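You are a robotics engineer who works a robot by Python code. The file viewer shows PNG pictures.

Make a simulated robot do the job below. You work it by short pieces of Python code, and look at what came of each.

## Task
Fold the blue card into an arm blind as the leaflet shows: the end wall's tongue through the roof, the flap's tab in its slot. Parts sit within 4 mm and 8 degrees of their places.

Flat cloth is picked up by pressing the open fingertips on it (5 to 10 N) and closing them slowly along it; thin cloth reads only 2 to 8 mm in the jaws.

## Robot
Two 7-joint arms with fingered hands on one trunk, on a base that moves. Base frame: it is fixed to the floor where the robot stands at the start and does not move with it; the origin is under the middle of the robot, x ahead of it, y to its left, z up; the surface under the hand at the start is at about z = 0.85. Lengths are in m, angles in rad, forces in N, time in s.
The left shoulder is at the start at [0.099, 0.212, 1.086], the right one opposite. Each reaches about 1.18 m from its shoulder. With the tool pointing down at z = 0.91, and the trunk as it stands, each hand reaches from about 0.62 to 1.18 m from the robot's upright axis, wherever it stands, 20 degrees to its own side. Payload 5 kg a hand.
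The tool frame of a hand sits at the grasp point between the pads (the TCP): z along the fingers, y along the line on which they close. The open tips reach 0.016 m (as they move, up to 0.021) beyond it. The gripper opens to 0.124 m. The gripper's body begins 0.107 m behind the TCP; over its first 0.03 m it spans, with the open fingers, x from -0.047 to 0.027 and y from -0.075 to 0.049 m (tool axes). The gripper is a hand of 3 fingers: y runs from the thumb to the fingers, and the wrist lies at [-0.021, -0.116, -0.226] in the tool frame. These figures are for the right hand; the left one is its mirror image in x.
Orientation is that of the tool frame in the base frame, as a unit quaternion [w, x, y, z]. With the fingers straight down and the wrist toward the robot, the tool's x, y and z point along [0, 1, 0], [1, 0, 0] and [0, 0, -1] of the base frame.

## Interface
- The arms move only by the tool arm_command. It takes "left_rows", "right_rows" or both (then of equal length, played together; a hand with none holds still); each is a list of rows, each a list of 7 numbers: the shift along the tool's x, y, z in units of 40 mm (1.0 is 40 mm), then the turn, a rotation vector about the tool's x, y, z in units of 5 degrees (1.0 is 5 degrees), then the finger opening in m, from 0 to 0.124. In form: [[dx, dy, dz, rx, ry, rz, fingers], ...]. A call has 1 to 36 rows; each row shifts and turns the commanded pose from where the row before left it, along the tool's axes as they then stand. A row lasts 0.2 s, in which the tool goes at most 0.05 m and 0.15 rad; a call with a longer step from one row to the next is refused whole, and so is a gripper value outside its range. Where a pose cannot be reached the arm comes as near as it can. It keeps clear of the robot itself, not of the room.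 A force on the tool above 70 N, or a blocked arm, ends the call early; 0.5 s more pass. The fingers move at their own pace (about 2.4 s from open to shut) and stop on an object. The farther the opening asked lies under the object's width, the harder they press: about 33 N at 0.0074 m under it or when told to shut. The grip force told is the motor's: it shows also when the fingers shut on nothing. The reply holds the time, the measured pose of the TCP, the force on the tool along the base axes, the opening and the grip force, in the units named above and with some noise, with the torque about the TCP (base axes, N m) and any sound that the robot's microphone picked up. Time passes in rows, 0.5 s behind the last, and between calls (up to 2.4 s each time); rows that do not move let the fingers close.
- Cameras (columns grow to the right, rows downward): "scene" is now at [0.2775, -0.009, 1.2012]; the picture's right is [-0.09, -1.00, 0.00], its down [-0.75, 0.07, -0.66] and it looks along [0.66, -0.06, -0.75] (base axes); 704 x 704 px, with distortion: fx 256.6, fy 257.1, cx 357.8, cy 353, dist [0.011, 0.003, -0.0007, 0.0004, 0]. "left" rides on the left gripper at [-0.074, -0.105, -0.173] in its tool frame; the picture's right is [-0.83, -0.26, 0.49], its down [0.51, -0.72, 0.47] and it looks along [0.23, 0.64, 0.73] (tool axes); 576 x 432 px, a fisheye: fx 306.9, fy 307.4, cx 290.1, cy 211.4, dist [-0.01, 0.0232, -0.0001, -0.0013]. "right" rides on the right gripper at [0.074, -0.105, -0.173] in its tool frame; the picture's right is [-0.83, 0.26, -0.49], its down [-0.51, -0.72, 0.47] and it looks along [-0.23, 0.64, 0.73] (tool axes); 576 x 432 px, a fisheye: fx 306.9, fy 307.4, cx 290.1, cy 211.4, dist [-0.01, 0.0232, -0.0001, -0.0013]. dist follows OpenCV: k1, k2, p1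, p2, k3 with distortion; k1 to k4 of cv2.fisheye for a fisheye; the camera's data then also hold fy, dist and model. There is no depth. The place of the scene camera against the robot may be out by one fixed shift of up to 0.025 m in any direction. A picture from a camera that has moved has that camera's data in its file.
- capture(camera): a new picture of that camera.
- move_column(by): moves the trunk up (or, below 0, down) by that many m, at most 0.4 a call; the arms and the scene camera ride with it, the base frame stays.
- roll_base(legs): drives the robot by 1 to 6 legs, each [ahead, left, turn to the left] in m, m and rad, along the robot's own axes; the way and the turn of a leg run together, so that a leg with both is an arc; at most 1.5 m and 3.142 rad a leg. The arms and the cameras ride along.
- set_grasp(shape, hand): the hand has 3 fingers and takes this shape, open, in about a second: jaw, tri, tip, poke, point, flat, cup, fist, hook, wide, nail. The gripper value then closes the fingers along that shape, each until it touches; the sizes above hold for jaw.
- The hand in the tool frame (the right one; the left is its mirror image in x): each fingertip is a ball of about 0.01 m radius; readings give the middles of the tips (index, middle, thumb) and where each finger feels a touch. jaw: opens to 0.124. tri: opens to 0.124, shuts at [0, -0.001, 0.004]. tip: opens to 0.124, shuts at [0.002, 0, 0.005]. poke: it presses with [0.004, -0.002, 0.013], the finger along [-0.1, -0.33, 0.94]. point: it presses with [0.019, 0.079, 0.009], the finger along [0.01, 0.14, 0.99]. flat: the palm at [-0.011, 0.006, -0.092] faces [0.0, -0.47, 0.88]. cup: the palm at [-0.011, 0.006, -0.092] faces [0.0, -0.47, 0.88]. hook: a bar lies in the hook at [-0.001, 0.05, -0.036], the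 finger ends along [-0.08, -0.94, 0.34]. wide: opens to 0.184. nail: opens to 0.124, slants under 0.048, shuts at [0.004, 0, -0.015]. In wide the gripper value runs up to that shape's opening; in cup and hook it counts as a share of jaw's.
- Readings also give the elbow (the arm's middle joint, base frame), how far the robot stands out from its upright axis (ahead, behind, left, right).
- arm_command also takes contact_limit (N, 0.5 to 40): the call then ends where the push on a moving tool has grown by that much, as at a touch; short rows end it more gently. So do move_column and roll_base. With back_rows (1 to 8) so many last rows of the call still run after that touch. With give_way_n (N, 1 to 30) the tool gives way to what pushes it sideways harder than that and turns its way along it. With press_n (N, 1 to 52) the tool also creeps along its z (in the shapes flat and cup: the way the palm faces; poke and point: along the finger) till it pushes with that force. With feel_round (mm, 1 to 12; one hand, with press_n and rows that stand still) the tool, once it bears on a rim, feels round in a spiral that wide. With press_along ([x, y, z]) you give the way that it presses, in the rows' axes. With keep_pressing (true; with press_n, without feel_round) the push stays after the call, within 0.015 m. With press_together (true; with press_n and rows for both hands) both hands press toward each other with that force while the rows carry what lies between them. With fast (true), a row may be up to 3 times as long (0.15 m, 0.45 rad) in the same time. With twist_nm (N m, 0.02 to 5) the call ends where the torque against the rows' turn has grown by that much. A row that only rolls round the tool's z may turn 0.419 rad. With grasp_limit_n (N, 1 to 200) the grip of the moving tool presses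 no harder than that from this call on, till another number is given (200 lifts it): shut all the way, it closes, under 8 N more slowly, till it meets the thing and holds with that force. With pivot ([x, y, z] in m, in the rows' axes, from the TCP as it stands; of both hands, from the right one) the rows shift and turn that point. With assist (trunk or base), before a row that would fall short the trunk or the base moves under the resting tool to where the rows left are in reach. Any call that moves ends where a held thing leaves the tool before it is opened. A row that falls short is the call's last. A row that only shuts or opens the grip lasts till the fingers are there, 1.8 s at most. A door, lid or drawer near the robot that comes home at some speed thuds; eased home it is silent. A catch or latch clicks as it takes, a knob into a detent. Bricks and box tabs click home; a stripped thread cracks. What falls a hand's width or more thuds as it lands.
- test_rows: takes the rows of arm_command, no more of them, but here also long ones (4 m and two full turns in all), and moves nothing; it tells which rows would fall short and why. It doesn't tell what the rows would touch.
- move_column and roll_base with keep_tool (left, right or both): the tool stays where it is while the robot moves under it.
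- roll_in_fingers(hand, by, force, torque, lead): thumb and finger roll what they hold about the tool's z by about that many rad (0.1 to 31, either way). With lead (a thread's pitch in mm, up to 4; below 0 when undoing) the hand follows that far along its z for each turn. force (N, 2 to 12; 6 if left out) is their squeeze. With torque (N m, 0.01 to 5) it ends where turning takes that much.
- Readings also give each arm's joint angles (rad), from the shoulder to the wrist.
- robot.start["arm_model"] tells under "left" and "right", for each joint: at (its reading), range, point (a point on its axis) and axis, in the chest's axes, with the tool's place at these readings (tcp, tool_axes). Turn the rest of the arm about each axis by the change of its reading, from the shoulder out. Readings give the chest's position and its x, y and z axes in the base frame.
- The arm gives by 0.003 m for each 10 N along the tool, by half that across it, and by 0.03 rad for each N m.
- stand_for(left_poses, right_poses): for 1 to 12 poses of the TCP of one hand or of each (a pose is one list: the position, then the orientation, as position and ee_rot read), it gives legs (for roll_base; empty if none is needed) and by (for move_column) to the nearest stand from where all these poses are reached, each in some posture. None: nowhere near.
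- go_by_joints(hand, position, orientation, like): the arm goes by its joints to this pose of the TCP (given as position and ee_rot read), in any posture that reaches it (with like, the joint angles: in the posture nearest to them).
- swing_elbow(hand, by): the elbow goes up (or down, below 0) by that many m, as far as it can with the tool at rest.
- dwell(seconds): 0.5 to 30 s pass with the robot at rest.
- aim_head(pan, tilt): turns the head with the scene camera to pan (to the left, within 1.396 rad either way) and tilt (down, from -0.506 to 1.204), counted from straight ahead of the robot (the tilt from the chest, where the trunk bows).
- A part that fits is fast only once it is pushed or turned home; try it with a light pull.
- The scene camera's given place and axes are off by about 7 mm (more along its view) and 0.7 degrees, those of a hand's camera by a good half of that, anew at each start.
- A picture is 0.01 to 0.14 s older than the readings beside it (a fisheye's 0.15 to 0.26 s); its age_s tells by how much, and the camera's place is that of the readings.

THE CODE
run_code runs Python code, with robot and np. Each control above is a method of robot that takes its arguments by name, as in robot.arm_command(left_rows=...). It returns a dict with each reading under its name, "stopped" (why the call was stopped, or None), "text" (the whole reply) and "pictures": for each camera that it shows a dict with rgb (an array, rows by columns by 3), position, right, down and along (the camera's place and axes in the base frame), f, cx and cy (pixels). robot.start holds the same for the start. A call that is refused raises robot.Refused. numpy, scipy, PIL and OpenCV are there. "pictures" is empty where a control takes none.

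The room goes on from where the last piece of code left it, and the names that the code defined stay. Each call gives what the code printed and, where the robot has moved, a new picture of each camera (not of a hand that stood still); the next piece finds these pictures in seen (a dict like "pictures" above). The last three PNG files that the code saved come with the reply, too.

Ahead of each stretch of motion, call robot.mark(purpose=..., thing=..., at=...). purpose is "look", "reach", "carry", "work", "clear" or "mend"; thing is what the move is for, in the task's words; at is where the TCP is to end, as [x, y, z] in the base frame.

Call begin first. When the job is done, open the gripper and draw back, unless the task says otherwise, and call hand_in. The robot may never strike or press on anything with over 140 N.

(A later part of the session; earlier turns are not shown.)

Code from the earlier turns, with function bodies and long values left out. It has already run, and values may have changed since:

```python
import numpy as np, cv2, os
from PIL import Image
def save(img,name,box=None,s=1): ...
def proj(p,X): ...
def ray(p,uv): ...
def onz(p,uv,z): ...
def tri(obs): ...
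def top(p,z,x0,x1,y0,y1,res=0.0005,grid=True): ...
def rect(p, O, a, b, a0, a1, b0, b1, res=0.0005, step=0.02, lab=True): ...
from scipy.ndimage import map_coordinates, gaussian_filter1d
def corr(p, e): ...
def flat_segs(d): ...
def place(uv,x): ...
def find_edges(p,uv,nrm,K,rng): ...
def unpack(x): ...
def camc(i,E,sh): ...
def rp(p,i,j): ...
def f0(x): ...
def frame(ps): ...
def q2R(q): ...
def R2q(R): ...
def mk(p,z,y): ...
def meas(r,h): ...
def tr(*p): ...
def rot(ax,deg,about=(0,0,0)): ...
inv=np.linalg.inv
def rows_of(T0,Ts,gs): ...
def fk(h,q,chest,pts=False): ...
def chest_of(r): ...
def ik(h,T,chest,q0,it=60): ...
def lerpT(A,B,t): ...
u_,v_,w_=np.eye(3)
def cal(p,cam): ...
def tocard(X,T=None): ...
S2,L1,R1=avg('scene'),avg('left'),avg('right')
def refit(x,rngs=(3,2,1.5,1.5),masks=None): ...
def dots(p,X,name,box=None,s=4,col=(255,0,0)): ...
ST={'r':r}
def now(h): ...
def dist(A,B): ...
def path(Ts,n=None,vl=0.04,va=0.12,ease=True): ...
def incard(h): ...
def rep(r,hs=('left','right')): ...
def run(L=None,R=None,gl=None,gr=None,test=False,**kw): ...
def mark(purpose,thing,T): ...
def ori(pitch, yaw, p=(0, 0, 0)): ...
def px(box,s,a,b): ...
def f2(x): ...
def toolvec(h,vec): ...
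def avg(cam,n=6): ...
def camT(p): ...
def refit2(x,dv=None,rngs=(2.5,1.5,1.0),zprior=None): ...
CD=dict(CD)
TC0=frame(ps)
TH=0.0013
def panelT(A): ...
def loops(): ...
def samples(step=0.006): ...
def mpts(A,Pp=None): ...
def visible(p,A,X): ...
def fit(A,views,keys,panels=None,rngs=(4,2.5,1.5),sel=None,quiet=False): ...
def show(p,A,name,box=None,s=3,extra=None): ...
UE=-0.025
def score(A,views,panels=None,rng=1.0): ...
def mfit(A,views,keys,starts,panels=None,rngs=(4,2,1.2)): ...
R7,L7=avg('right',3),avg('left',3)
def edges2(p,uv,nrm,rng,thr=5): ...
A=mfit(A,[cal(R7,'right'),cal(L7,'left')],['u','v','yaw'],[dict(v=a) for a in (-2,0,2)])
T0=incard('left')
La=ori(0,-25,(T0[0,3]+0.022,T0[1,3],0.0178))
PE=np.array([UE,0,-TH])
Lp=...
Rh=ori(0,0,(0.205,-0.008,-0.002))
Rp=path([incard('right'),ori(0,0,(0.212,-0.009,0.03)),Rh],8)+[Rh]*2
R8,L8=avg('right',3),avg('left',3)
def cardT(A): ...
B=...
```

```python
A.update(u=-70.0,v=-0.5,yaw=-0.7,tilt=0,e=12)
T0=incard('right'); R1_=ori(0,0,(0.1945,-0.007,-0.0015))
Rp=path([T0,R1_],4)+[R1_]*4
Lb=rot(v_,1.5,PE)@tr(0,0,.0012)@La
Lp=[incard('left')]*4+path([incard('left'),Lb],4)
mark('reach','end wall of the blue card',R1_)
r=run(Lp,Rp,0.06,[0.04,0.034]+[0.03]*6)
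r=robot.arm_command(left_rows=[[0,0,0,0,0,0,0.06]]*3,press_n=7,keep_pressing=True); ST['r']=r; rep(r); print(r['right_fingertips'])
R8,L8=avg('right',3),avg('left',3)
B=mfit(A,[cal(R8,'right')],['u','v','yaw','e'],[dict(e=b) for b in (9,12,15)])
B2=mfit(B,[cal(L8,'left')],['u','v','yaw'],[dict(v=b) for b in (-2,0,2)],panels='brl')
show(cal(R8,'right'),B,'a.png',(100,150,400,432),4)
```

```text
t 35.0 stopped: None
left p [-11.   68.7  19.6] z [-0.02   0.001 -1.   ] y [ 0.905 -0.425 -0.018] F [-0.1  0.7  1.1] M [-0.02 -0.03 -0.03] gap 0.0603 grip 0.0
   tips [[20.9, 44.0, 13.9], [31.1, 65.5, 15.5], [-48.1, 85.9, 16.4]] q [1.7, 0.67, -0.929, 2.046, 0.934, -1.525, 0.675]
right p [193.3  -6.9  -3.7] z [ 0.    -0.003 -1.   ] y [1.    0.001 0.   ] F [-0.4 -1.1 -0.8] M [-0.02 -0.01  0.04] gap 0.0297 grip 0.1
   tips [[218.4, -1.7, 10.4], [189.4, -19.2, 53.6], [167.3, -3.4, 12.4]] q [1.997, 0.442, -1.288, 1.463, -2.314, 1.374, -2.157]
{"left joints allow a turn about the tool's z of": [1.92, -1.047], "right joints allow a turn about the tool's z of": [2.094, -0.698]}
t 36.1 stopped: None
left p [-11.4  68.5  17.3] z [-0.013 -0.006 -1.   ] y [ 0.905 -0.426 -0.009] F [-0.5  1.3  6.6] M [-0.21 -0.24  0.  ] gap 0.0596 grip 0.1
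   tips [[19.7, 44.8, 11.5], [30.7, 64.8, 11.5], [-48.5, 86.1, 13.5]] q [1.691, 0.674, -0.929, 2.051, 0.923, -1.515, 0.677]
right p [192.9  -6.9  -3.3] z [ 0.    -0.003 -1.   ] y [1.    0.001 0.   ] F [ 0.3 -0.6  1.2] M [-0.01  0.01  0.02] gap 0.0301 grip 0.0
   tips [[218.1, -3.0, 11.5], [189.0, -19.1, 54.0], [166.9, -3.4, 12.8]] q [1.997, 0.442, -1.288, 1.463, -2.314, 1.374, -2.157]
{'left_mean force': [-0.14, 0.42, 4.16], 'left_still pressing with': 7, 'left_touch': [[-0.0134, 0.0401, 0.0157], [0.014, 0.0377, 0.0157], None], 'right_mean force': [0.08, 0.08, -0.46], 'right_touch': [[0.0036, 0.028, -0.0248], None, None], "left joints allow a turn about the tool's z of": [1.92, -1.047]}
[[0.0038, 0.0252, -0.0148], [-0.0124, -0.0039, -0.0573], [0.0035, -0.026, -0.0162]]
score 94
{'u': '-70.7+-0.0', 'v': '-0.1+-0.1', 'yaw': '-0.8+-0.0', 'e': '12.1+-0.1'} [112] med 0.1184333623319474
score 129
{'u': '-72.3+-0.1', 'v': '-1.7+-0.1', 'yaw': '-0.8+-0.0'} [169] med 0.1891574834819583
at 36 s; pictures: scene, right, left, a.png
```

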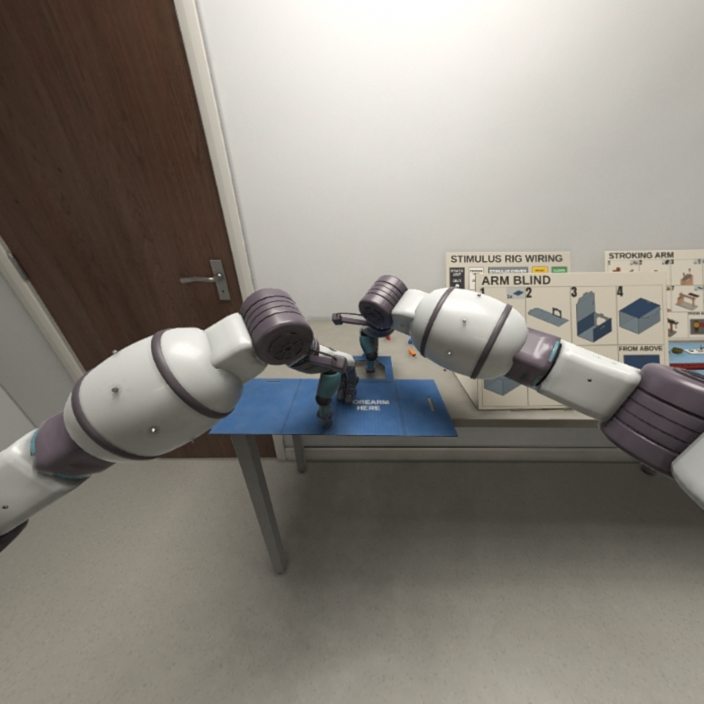

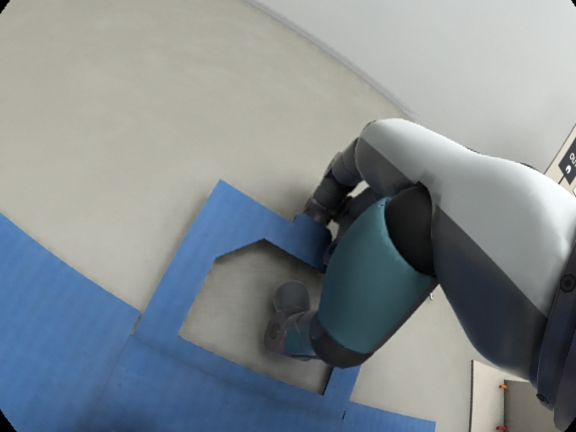

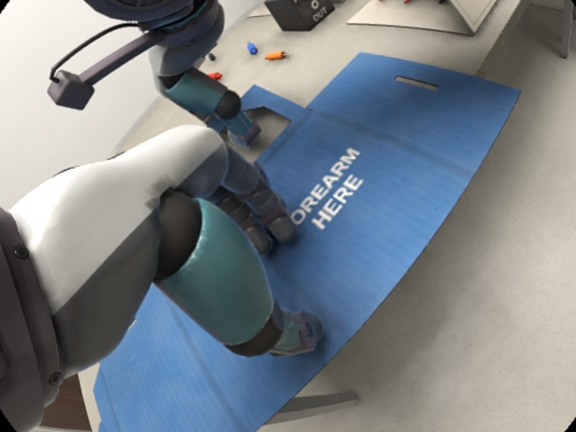

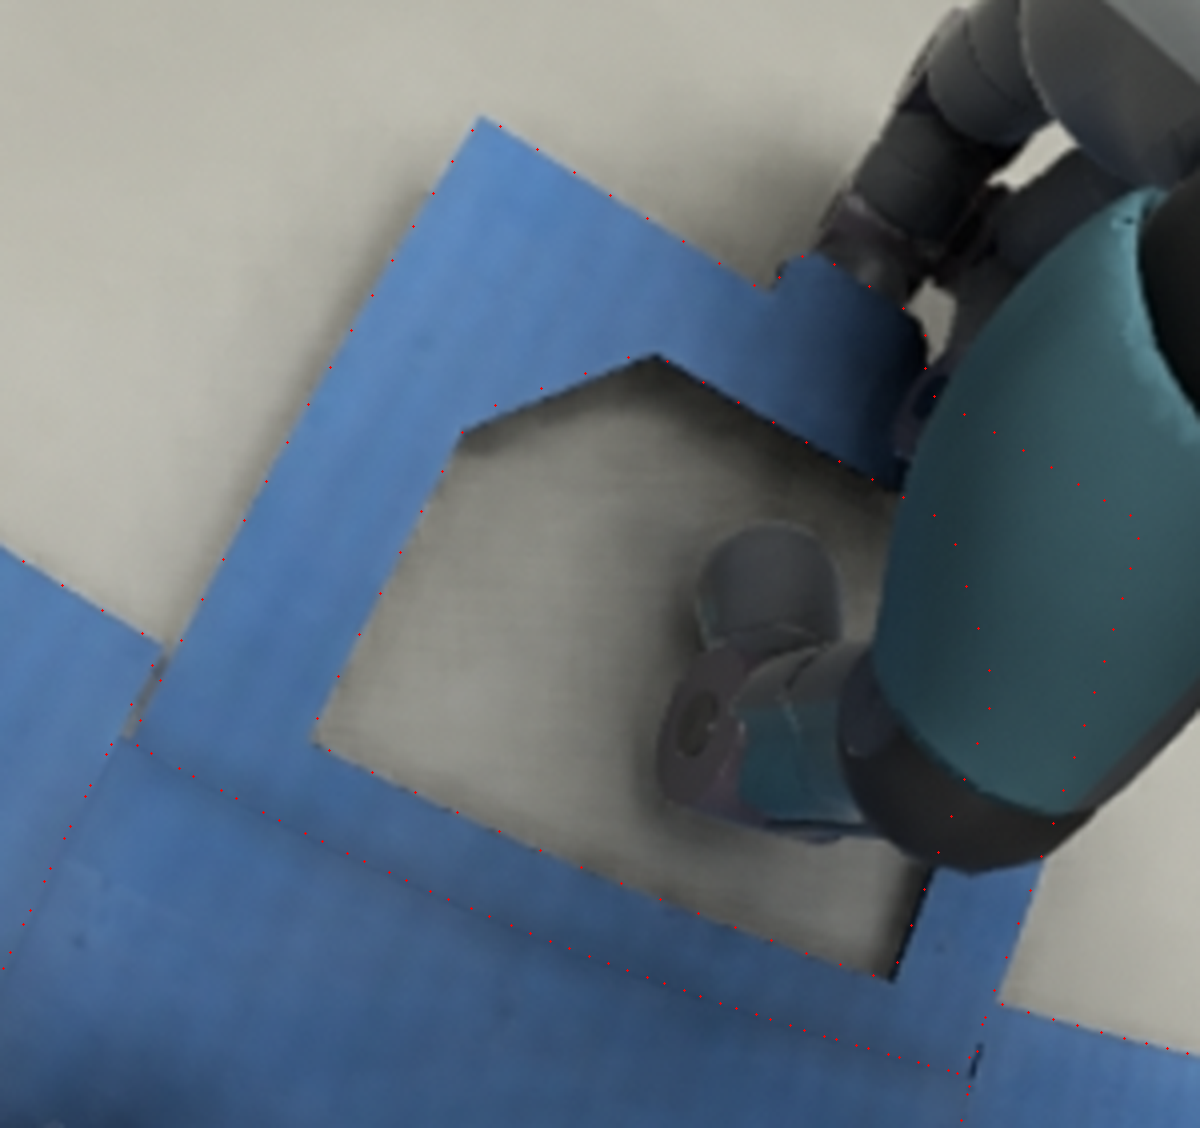

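```python
A.update(u=-71.0,v=-0.5,yaw=-0.8,e=12)
def K(A): return inv(TC0)@cardT(A)
Cidx=np.array([0.0038,0.0252,-0.0148])
def ew_pose(th,rho,v=-0.003):
    t=np.radians(th); d=np.array([np.cos(t),0,np.sin(t)]); n=np.array([-np.sin(t),0,np.cos(t)])
    C=np.array([CD['De'],v,-TH/2])+rho*d-0.0107*n
    C=(K(A)@np.r_[C,1])[:3]; T=ori(0,0); T[:3,3]=C-T[:3,:3]@Cidx; return T
ths=[14,19,27,37,48,59,70,80,89,96,101,104,105]
Rp=[ew_pose(t,np.interp(t,[12,14,20,35,60],[.109,.106,.103,.100,.098])) for t in ths]
Rp+=[Rp[-1]]*3
run(None,Rp,None,0.03,test=True)
mark('work','fold up the end wall of the blue card',Rp[-1])
r=run(None,Rp,None,0.03)
R9,L9,S9=avg('right',3),avg('left',3),avg('scene',3)
B=mfit({**A,'e':105},[cal(R9,'right')],['u','v','yaw','e'],[dict(e=b) for b in (100,103,106)])
show(cal(R9,'right'),B,'a.png',(0,100,400,432),3.2)
```

```text
['every row is in reach']
t 39.4 stopped: None
right p [ 69.3 -10.   82.9] z [-0.003  0.01  -1.   ] y [ 1.    -0.001 -0.003] F [-0.1  0.1  0.6] M [-0.    0.01 -0.01] gap 0.0306 grip 0.0
   tips [[94.5, -6.3, 97.6], [65.6, -22.9, 140.1], [43.3, -6.6, 99.2]] q [2.059, 0.562, -1.237, 1.836, -2.225, 1.604, -1.986]
{'left_mean force': [-0.2, 0.67, 6.77], 'left_still pressing with': 7, 'left_touch': [[-0.0134, 0.0436, 0.0156], [0.0148, 0.037, 0.0161], None], 'right_mean force': [0.44, -0.18, -0.45], 'right_touch': [[0.0043, 0.0168, -0.0129], None, None], "right joints allow a turn about the tool's z of": [5.236, -0.873]}
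score 115
{'u': '-69.7+-0.1', 'v': '-0.3+-0.1', 'yaw': '-0.8+-0.0', 'e': '105.3+-0.1'} [164] med 0.21831925077593617
at 39 s; pictures: scene, right, a.png
```

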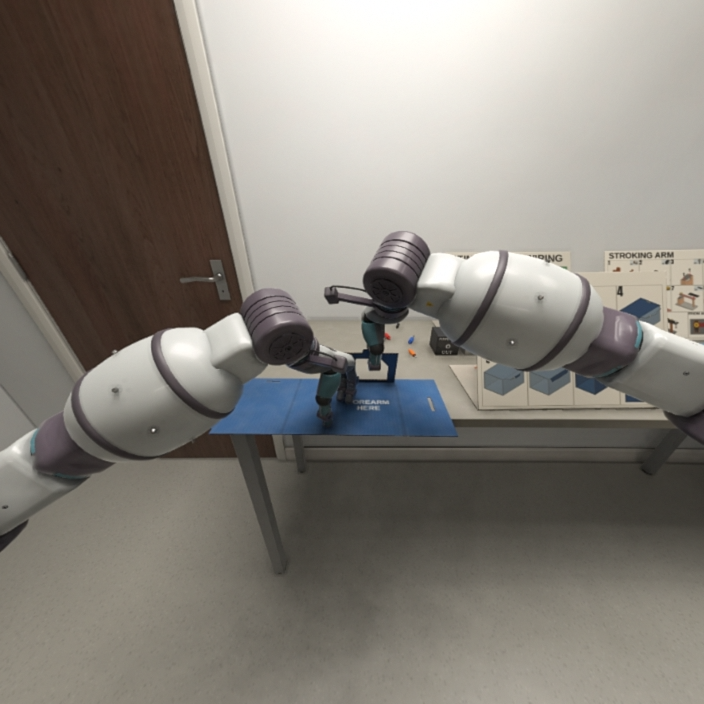

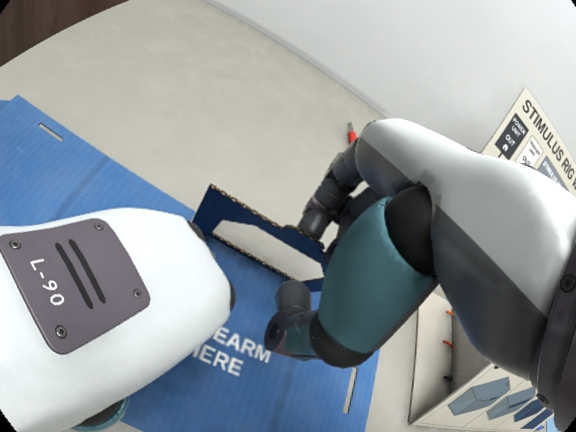

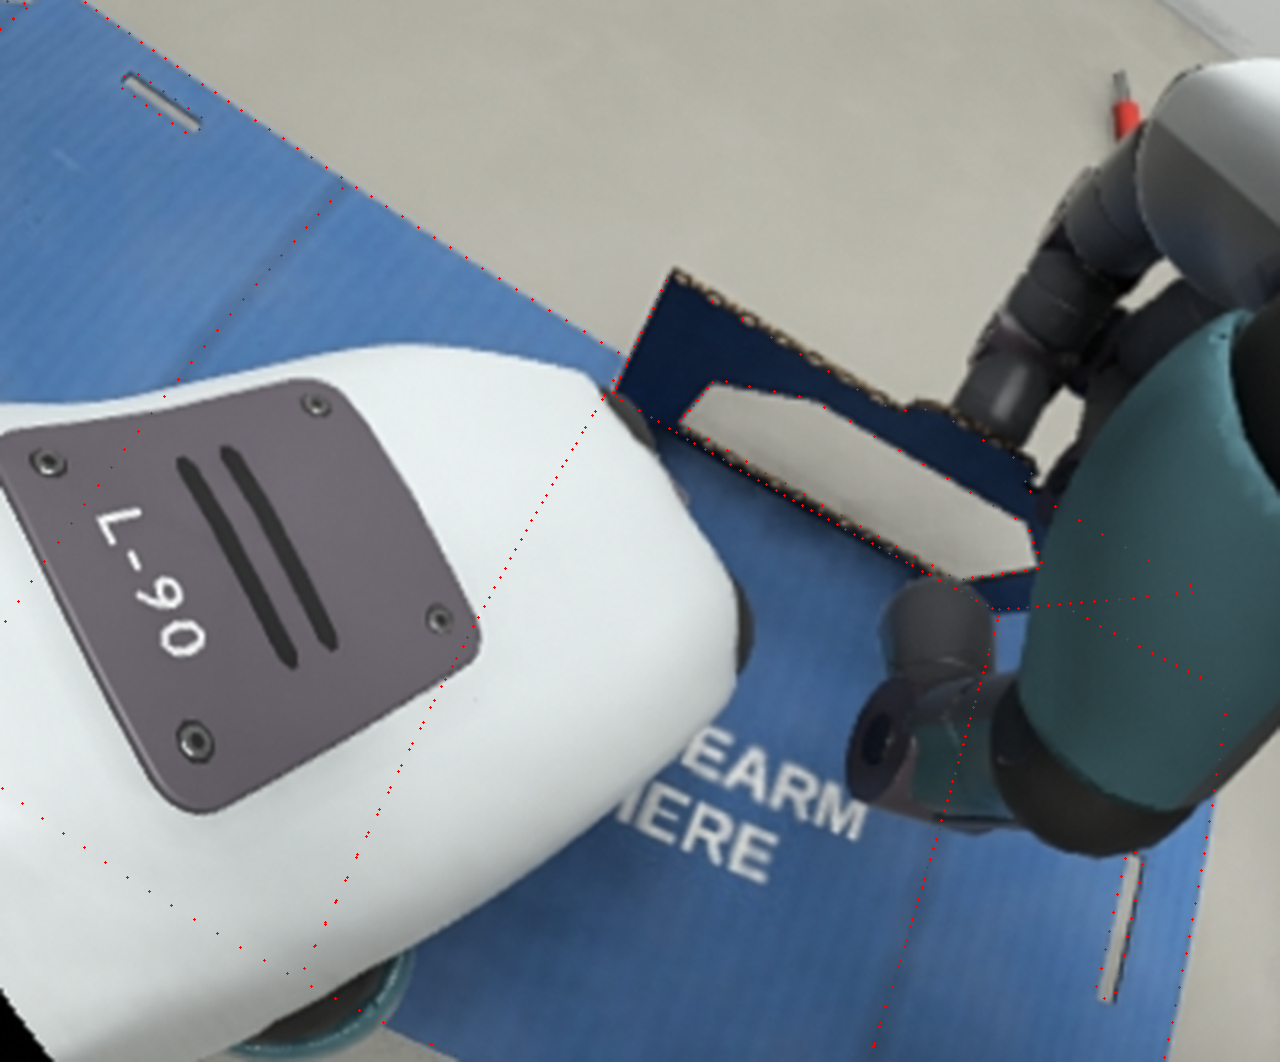

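```python
Rp=[ew_pose(t,.098) for t in (102,95,86,78,73,72)]; Rp+=[Rp[-1]]*2
mark('work','ease off the end wall of the blue card',Rp[-1])
r=run(None,Rp,None,0.03)
R9,L9,S9=avg('right',3),avg('left',3),avg('scene',3)
B=mfit({**A,'u':-70,'e':80},[cal(R9,'right')],['u','v','yaw','e'],[dict(e=b) for b in (72,76,80,84,88,92)])
show(cal(R9,'right'),B,'a.png',(0,100,400,432),3.2)
```

```text
t 41.5 stopped: None
right p [124.4  -8.8  74. ] z [-0.002  0.001 -1.   ] y [ 1.    -0.002 -0.002] F [ 1.  -1.   1.6] M [ 0.03  0.   -0.03] gap 0.0294 grip 0.0
   tips [[149.4, -4.1, 88.3], [119.4, -21.6, 131.0], [98.5, -5.2, 90.2]] q [2.07, 0.511, -1.253, 1.674, -2.239, 1.532, -2.072]
{'left_mean force': [1.14, -0.23, 6.78], 'left_still pressing with': 7, 'left_touch': [[-0.0118, 0.0406, 0.0167], [0.013, 0.0381, 0.0157], None], 'right_mean force': [0.38, -1.56, 2.21], 'right_touch': [None, [-0.0067, 0.0151, -0.0302], None], "right joints allow a turn about the tool's z of": [5.411, -0.698]}
score 118
{'u': '-72.7+-0.1', 'v': '1.1+-0.1', 'yaw': '-1.2+-0.0', 'e': '71.7+-0.1'} [168] med 0.2955992974545512
at 42 s; pictures: scene, right, a.png
```

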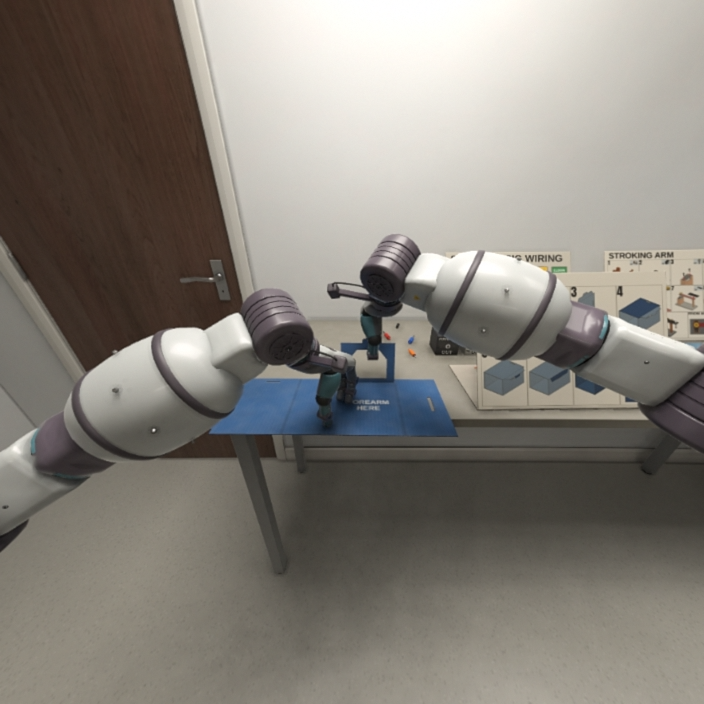

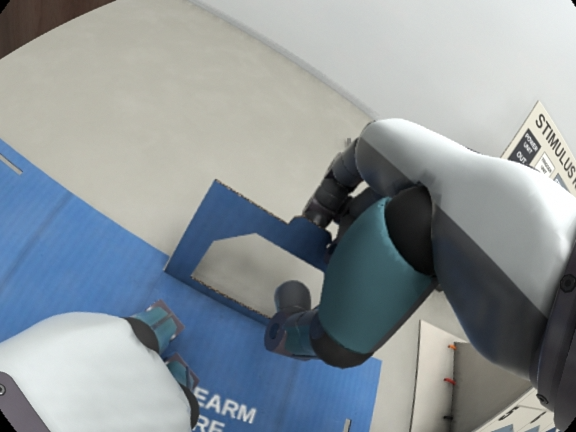

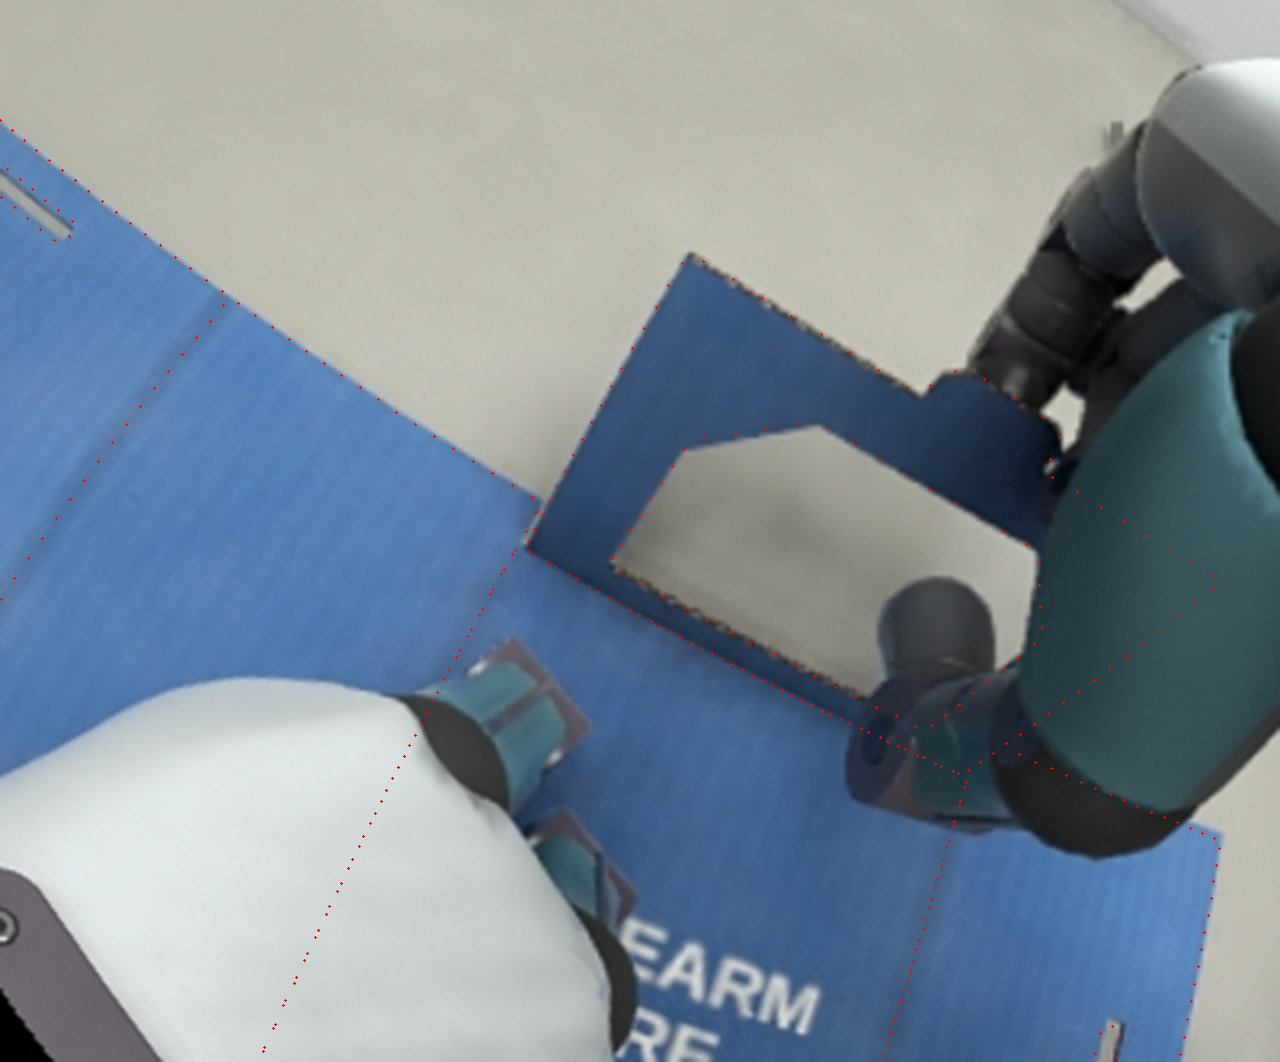

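```python
Rp=[ew_pose(t,rho) for t,rho in ((72,.102),(72,.106),(72,.107))]; Rp+=[Rp[-1]]*2
mark('mend','end wall of the blue card',Rp[-1])
r=run(None,Rp,None,0.03)
R9,L9,S9=avg('right',3),avg('left',3),avg('scene',3)
B=mfit({**A,'u':-71,'e':80},[cal(R9,'right')],['u','v','yaw','e'],[dict(e=b) for b in (72,76,80,84,88)])
show(cal(R9,'right'),B,'a.png',(0,100,400,432),3.2)
```

```text
t 42.9 stopped: None
right p [125.4  -9.3  84.3] z [-0.003 -0.    -1.   ] y [ 1.    -0.002 -0.003] F [-0.2 -0.1 -0.1] M [-0.01  0.03  0.01] gap 0.0298 grip 0.1
   tips [[150.3, -4.6, 98.6], [120.4, -22.0, 141.3], [99.4, -5.7, 100.5]] q [2.08, 0.506, -1.25, 1.665, -2.231, 1.539, -2.079]
{'left_mean force': [0.39, 0.13, 6.37], 'left_still pressing with': 7, 'left_touch': [[-0.0139, 0.0415, 0.016], [0.0152, 0.0386, 0.0166], None], 'right_mean force': [0.17, -0.01, -0.17], "right joints allow a turn about the tool's z of": [2.618, -0.698]}
score 123
{'u': '-72.0+-0.1', 'v': '-0.8+-0.1', 'yaw': '-1.1+-0.0', 'e': '71.4+-0.1'} [163] med 0.22659144355373023
at 43 s; pictures: scene, right, a.png
```

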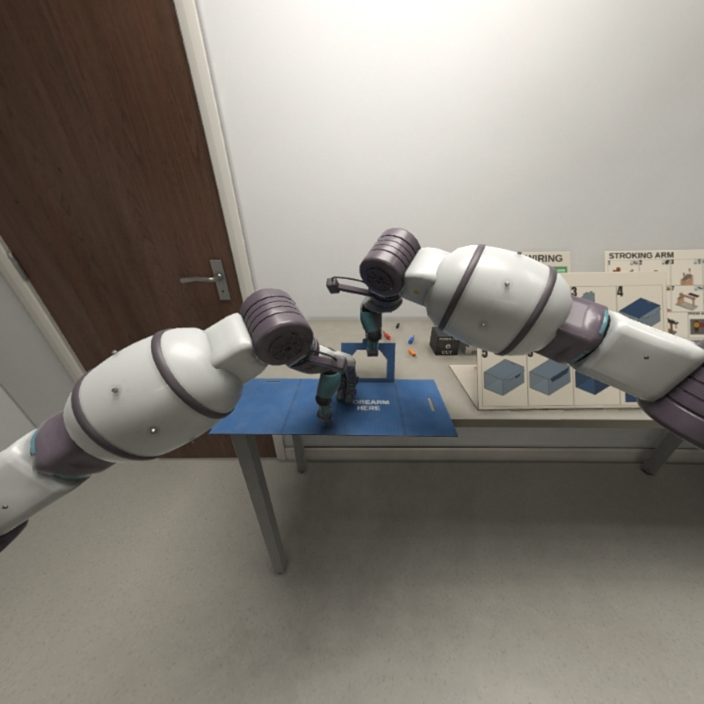

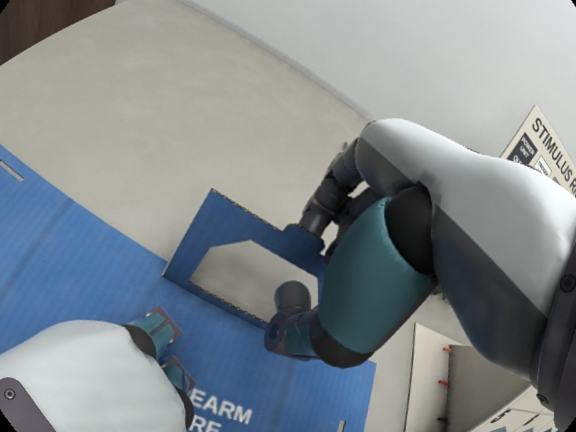

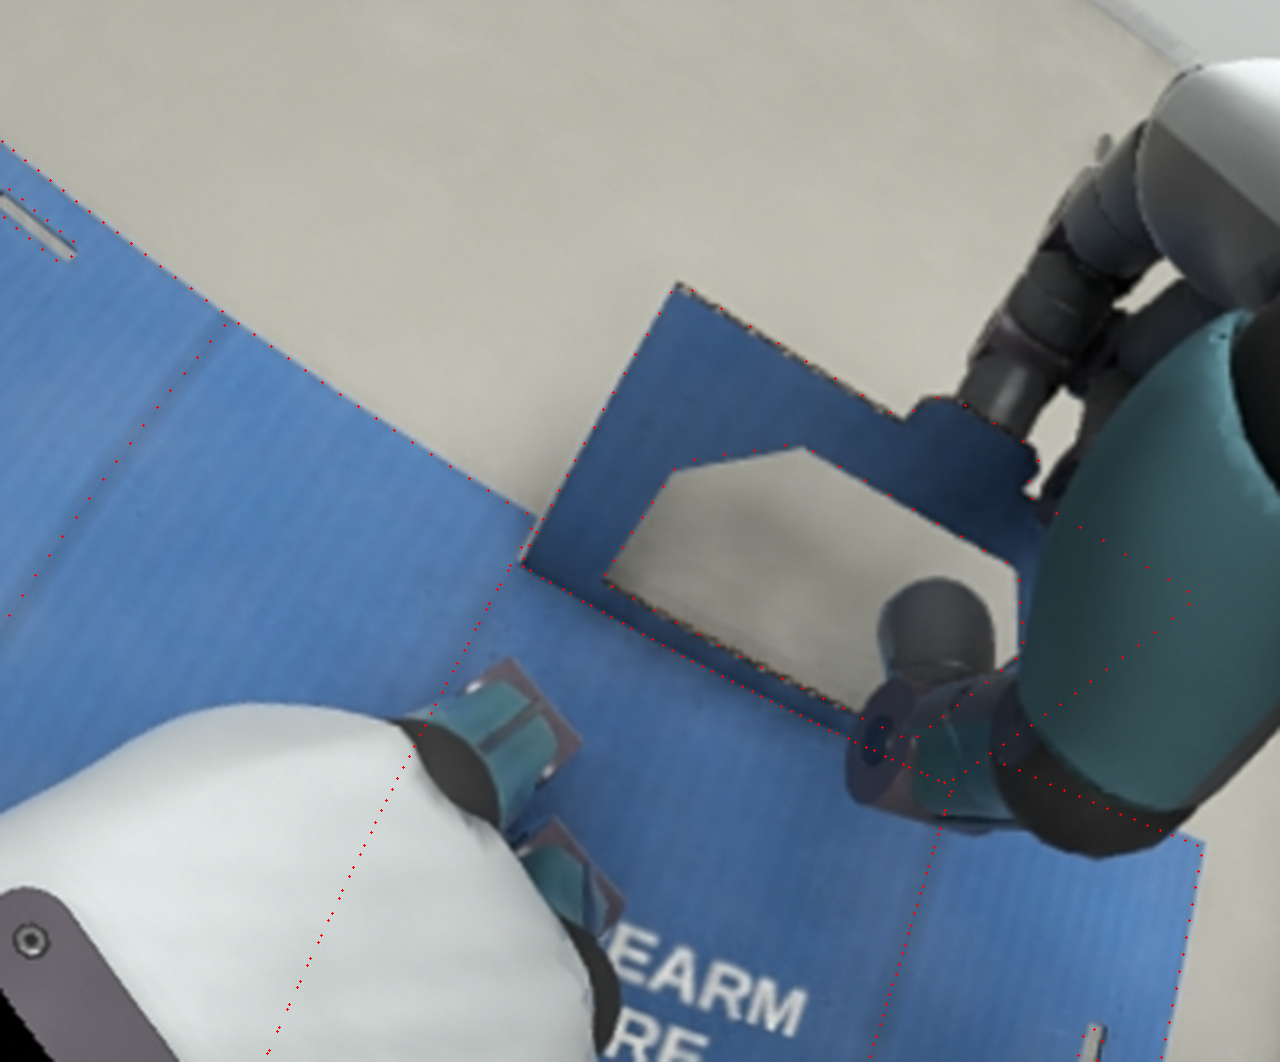

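```python
A.update(u=-71.3,v=-0.6,yaw=-1.0)
Rp=[ew_pose(t,.106) for t in (68,62,58,57)]; Rp+=[Rp[-1]]*2
mark('work','ease off the end wall of the blue card',Rp[-1])
r=run(None,Rp,None,0.03)
R9=avg('right',3)
B=mfit({**A,'e':70},[cal(R9,'right')],['u','v','yaw','e'],[dict(e=b) for b in (56,60,64,68,72)])
show(cal(R9,'right'),B,'a.png',(0,100,400,432),3.2)
```

```text
t 44.6 stopped: None
right p [150.3  -9.8  67.2] z [ 0.009 -0.001 -1.   ] y [ 1.    -0.002  0.009] F [-0.1  0.8 -0.4] M [ 0.   -0.04  0.01] gap 0.0298 grip 0.0
   tips [[175.0, -5.2, 81.8], [144.8, -23.2, 122.9], [124.1, -6.3, 83.1]] q [2.068, 0.489, -1.264, 1.602, -2.253, 1.489, -2.107]
{'left_mean force': [0.46, 0.13, 6.9], 'left_still pressing with': 7, 'left_touch': [[-0.014, 0.0425, 0.0162], [0.0133, 0.0369, 0.0167], None], 'right_mean force': [-0.27, 0.02, 0.33], "right joints allow a turn about the tool's z of": [2.443, -0.698]}
score 121
{'u': '-71.8+-0.1', 'v': '-0.4+-0.1', 'yaw': '-1.1+-0.0', 'e': '62.0+-0.1'} [148] med 0.210950546548074
at 45 s; pictures: scene, right, a.png
```

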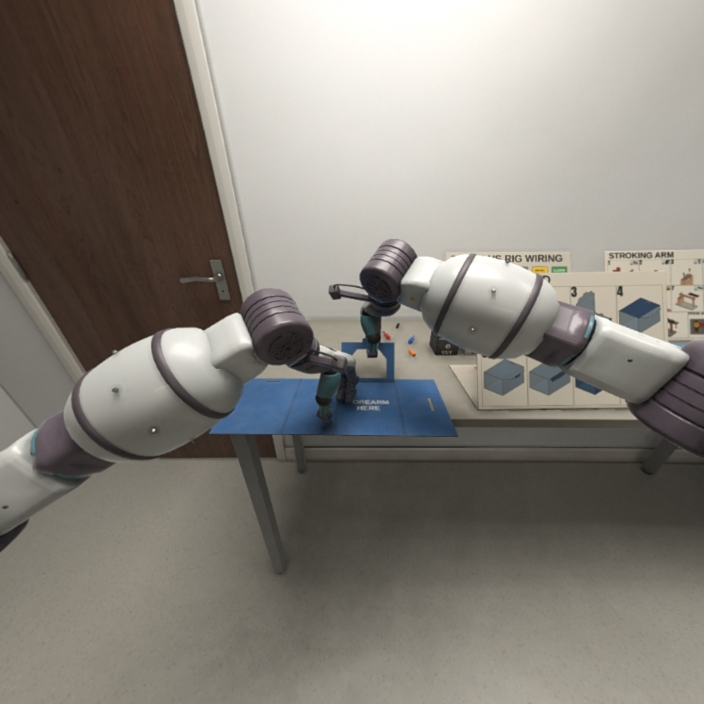

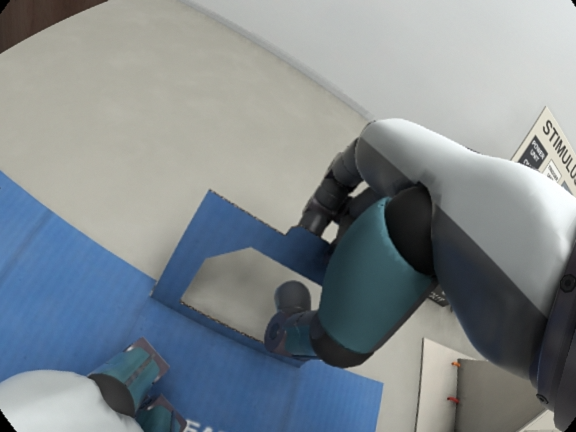

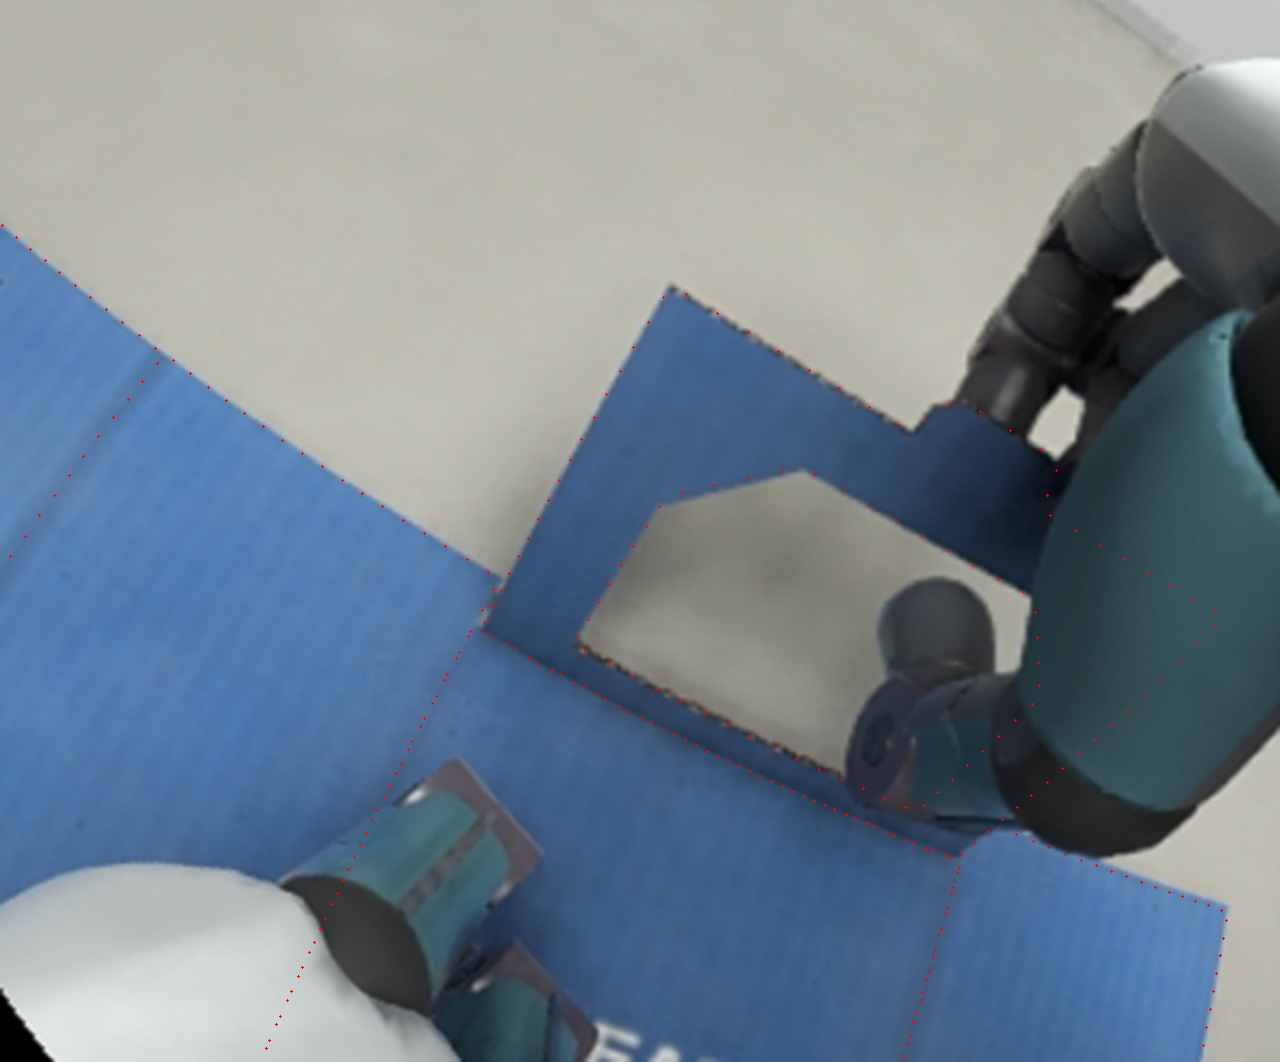

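```python
r=robot.dwell(seconds=3); ST['r']=r; rep(r,['right'])
R10=avg('right',6)
B=fit(B,[cal(R10,'right')],['u','v','yaw','e'],rngs=(3,1.2))
save(np.clip(R10['f32']*1.6,0,255).astype(np.uint8),'a.png',(270,185,360,275),12)
im=rect(cal(R9,'right'),cardT(B)[:3,3],cardT(B)[:3,0],cardT(B)[:3,1],0.165,0.20,0.215,0.275,res=0.00006,step=0.005)
im=rect(cal(L1,'left'),TC0[:3,3],TC0[:3,0],TC0[:3,1],0.165,0.20,0.215,0.275,res=0.00006,step=0.005)
Image.fromarray(im).save('b.png')
```

```text
t 47.6 stopped: None
right p [150.1  -9.8  67.3] z [ 0.009 -0.001 -1.   ] y [ 1.    -0.002  0.009] F [ 0.3 -0.1 -0.5] M [ 0.02 -0.02 -0.04] gap 0.0298 grip 0.0
   tips [[174.9, -5.1, 81.9], [146.3, -23.1, 124.5], [124.0, -6.2, 83.2]] q [2.068, 0.489, -1.264, 1.602, -2.253, 1.489, -2.107]
{'left_mean force': [0.41, -0.02, 6.67], 'left_still pressing with': 7, 'left_touch': [[-0.0141, 0.042, 0.0161], [0.0152, 0.0382, 0.0162], None], 'right_mean force': [-0.01, -0.1, -0.01]}
{'u': '-71.9+-0.1', 'v': '-0.4+-0.1', 'yaw': '-1.1+-0.0', 'e': '62.3+-0.1'} [150] med 0.2308205788399179
at 48 s; pictures: scene, a.png, b.png
```

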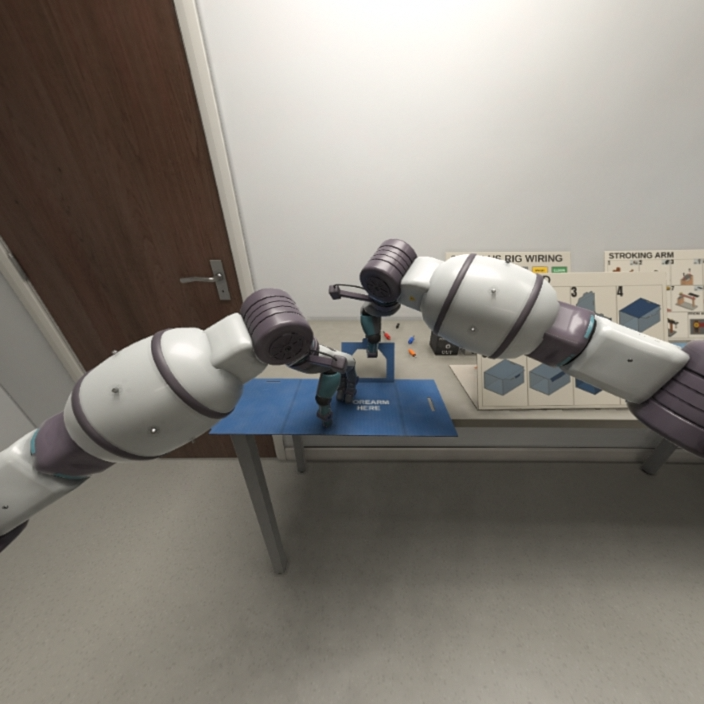

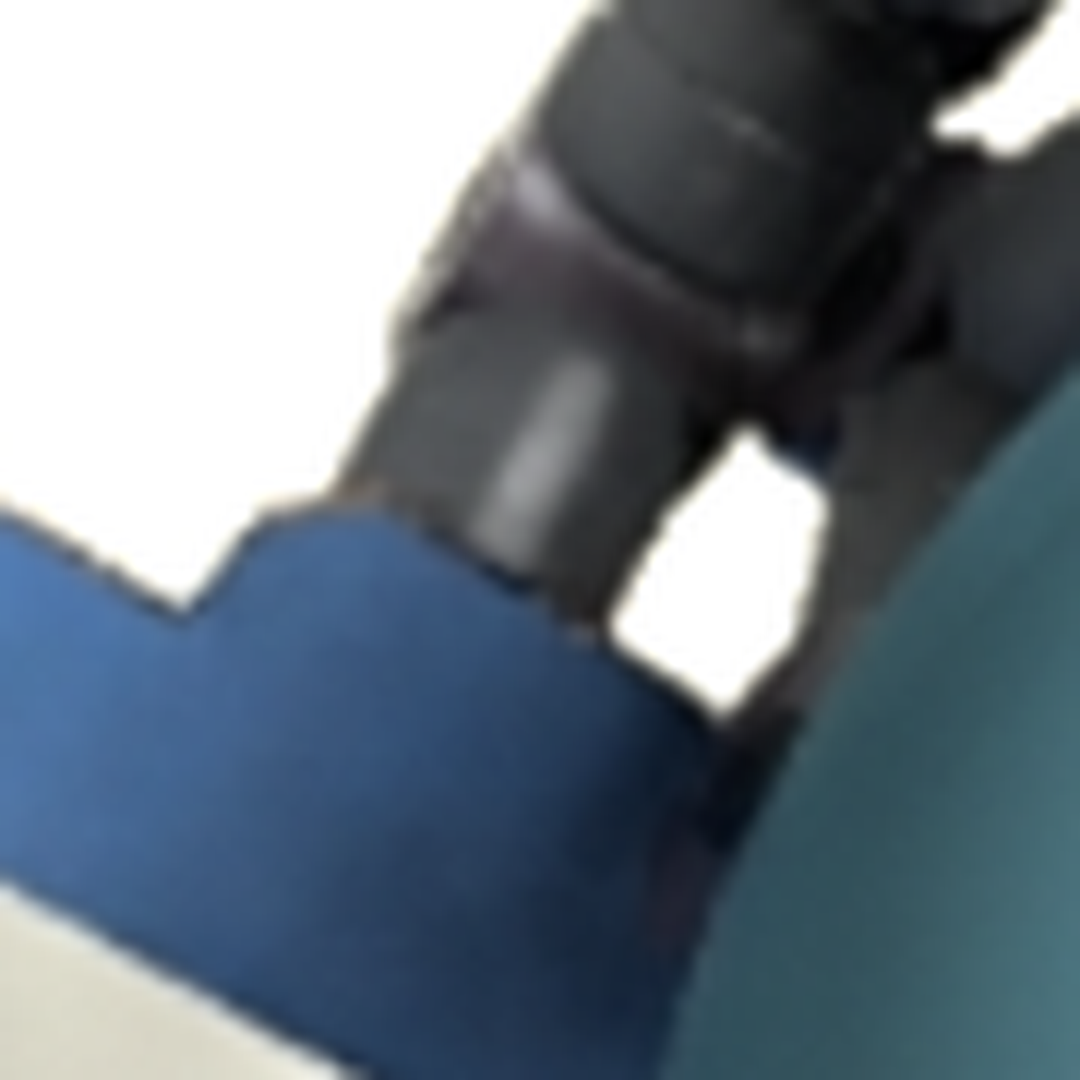

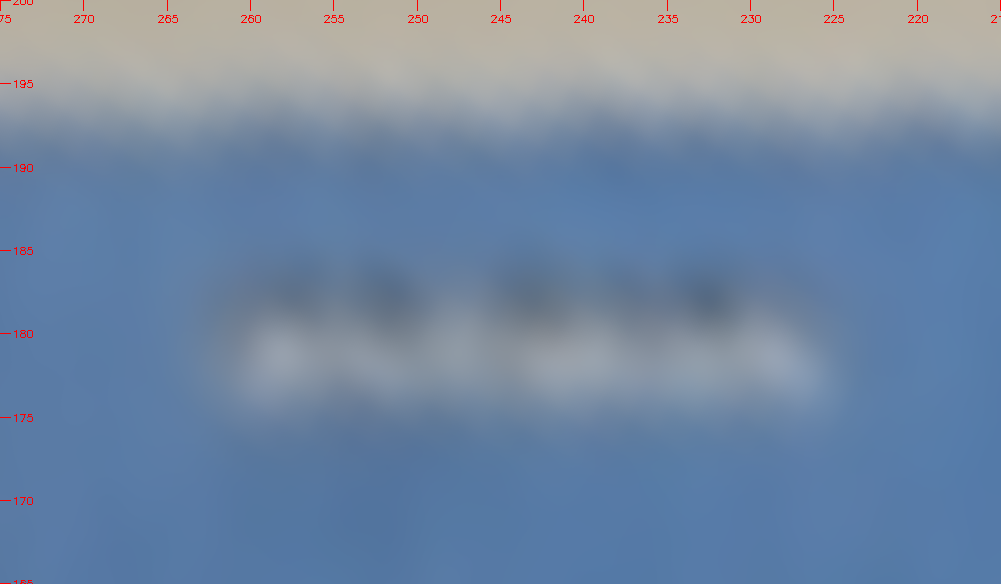

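```python
A.update(u=-71.6,v=-0.5,yaw=-1.05)
T0=incard('left'); Lh=ori(25,-30,(-0.004,0.056,0.024))
Lp=path([T0,tr(0,0,.012)@T0,ori(15,-28,(-0.006,0.06,0.035)),Lh],8)
R1_=ori(0,0,(0.142,-0.046,0.079))
Rp=path([incard('right'),ori(0,0,(0.143,-0.014,0.087)),ori(0,0,(0.142,-0.04,0.086)),R1_],6)+[R1_]*2
gl=[0.06,0.03]+[0.0]*6
run(Lp,Rp,gl,0.03,test=True)
mark('reach','floor panel of the blue card',Lh)
r=run(Lp,Rp,gl,0.03,grasp_limit_n=8)
r=robot.arm_command(left_rows=[[0,0,0,0,0,0,0.0]]*4,press_n=6,press_along=toolvec('left',-w_),keep_pressing=True); ST['r']=r; rep(r)
R9=avg('right',3)
B=mfit({**A,'e':70},[cal(R9,'right')],['u','v','yaw','e'],[dict(e=b) for b in (60,64,68,72)])
show(cal(R9,'right'),B,'a.png',(0,100,400,432),3.2)
```

```text
['every row is in reach', 'right fingertips at the last pose, as now bent (base frame): [[0.82, -0.095, 0.944], [0.788, -0.102, 0.987], [0.772, -0.08, 0.946]]']
t 49.8 stopped: None
left p [-6.3 55.4 22.6] z [ 0.353 -0.205 -0.913] y [ 0.792 -0.455  0.408] F [-1.   0.2  2.7] M [ 0.02  0.05 -0.01] gap 0.0045 grip 0.0
   tips [[-0.6, 41.9, 22.8], [12.4, 61.4, 22.7], [-14.4, 60.2, 14.5]] q [1.482, 0.777, -0.859, 2.217, 0.602, -1.114, 0.688]
right p [144.5 -46.5  78.9] z [-0.002  0.001 -1.   ] y [ 1.     0.008 -0.002] F [-0.1  0.1  0.1] M [-0.01  0.02 -0.01] gap 0.0298 grip 0.1
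   tips [[169.4, -41.6, 93.2], [141.4, -60.0, 136.2], [118.5, -43.3, 95.1]] q [2.061, 0.555, -1.23, 1.641, -2.224, 1.496, -2.152]
{'left_touch': [None, None, [-0.0043, -0.0157, 0.0162]], "left joints allow a turn about the tool's z of": [2.618, -1.222], "right joints allow a turn about the tool's z of": [2.443, -0.698]}
t 50.9 stopped: None
left p [-5.8 56.5 17.7] z [ 0.352 -0.206 -0.913] y [ 0.792 -0.454  0.408] F [-0.9 -0.3  5. ] M [-0.02  0.02  0.01] gap 0.0 grip 8.0
   tips [[-3.3, 44.3, 15.9], [6.5, 67.2, 15.6], [-9.9, 58.4, 12.9]] q [1.477, 0.777, -0.86, 2.213, 0.599, -1.11, 0.688]
right p [144.2 -46.2  79.4] z [-0.002  0.001 -1.   ] y [ 1.     0.008 -0.002] F [ 0.5 -0.3  0.5] M [-0.01 -0.01  0.01] gap 0.0298 grip 0.0
   tips [[169.1, -41.3, 93.7], [141.1, -59.7, 136.7], [118.2, -42.9, 95.6]] q [2.061, 0.555, -1.23, 1.641, -2.224, 1.496, -2.152]
{'left_mean force': [-1.08, 0.89, 3.66], 'left_still pressing with': 6, 'right_mean force': [0.08, -0.18, -0.14], "left joints allow a turn about the tool's z of": [2.618, -1.222]}
score 52
{'u': '-73.4+-0.1', 'v': '-3.3+-0.2', 'yaw': '-0.9+-0.1', 'e': '53.6+-0.3'} [68] med 0.1557361373108951
at 51 s; pictures: scene, right, left, a.png
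```

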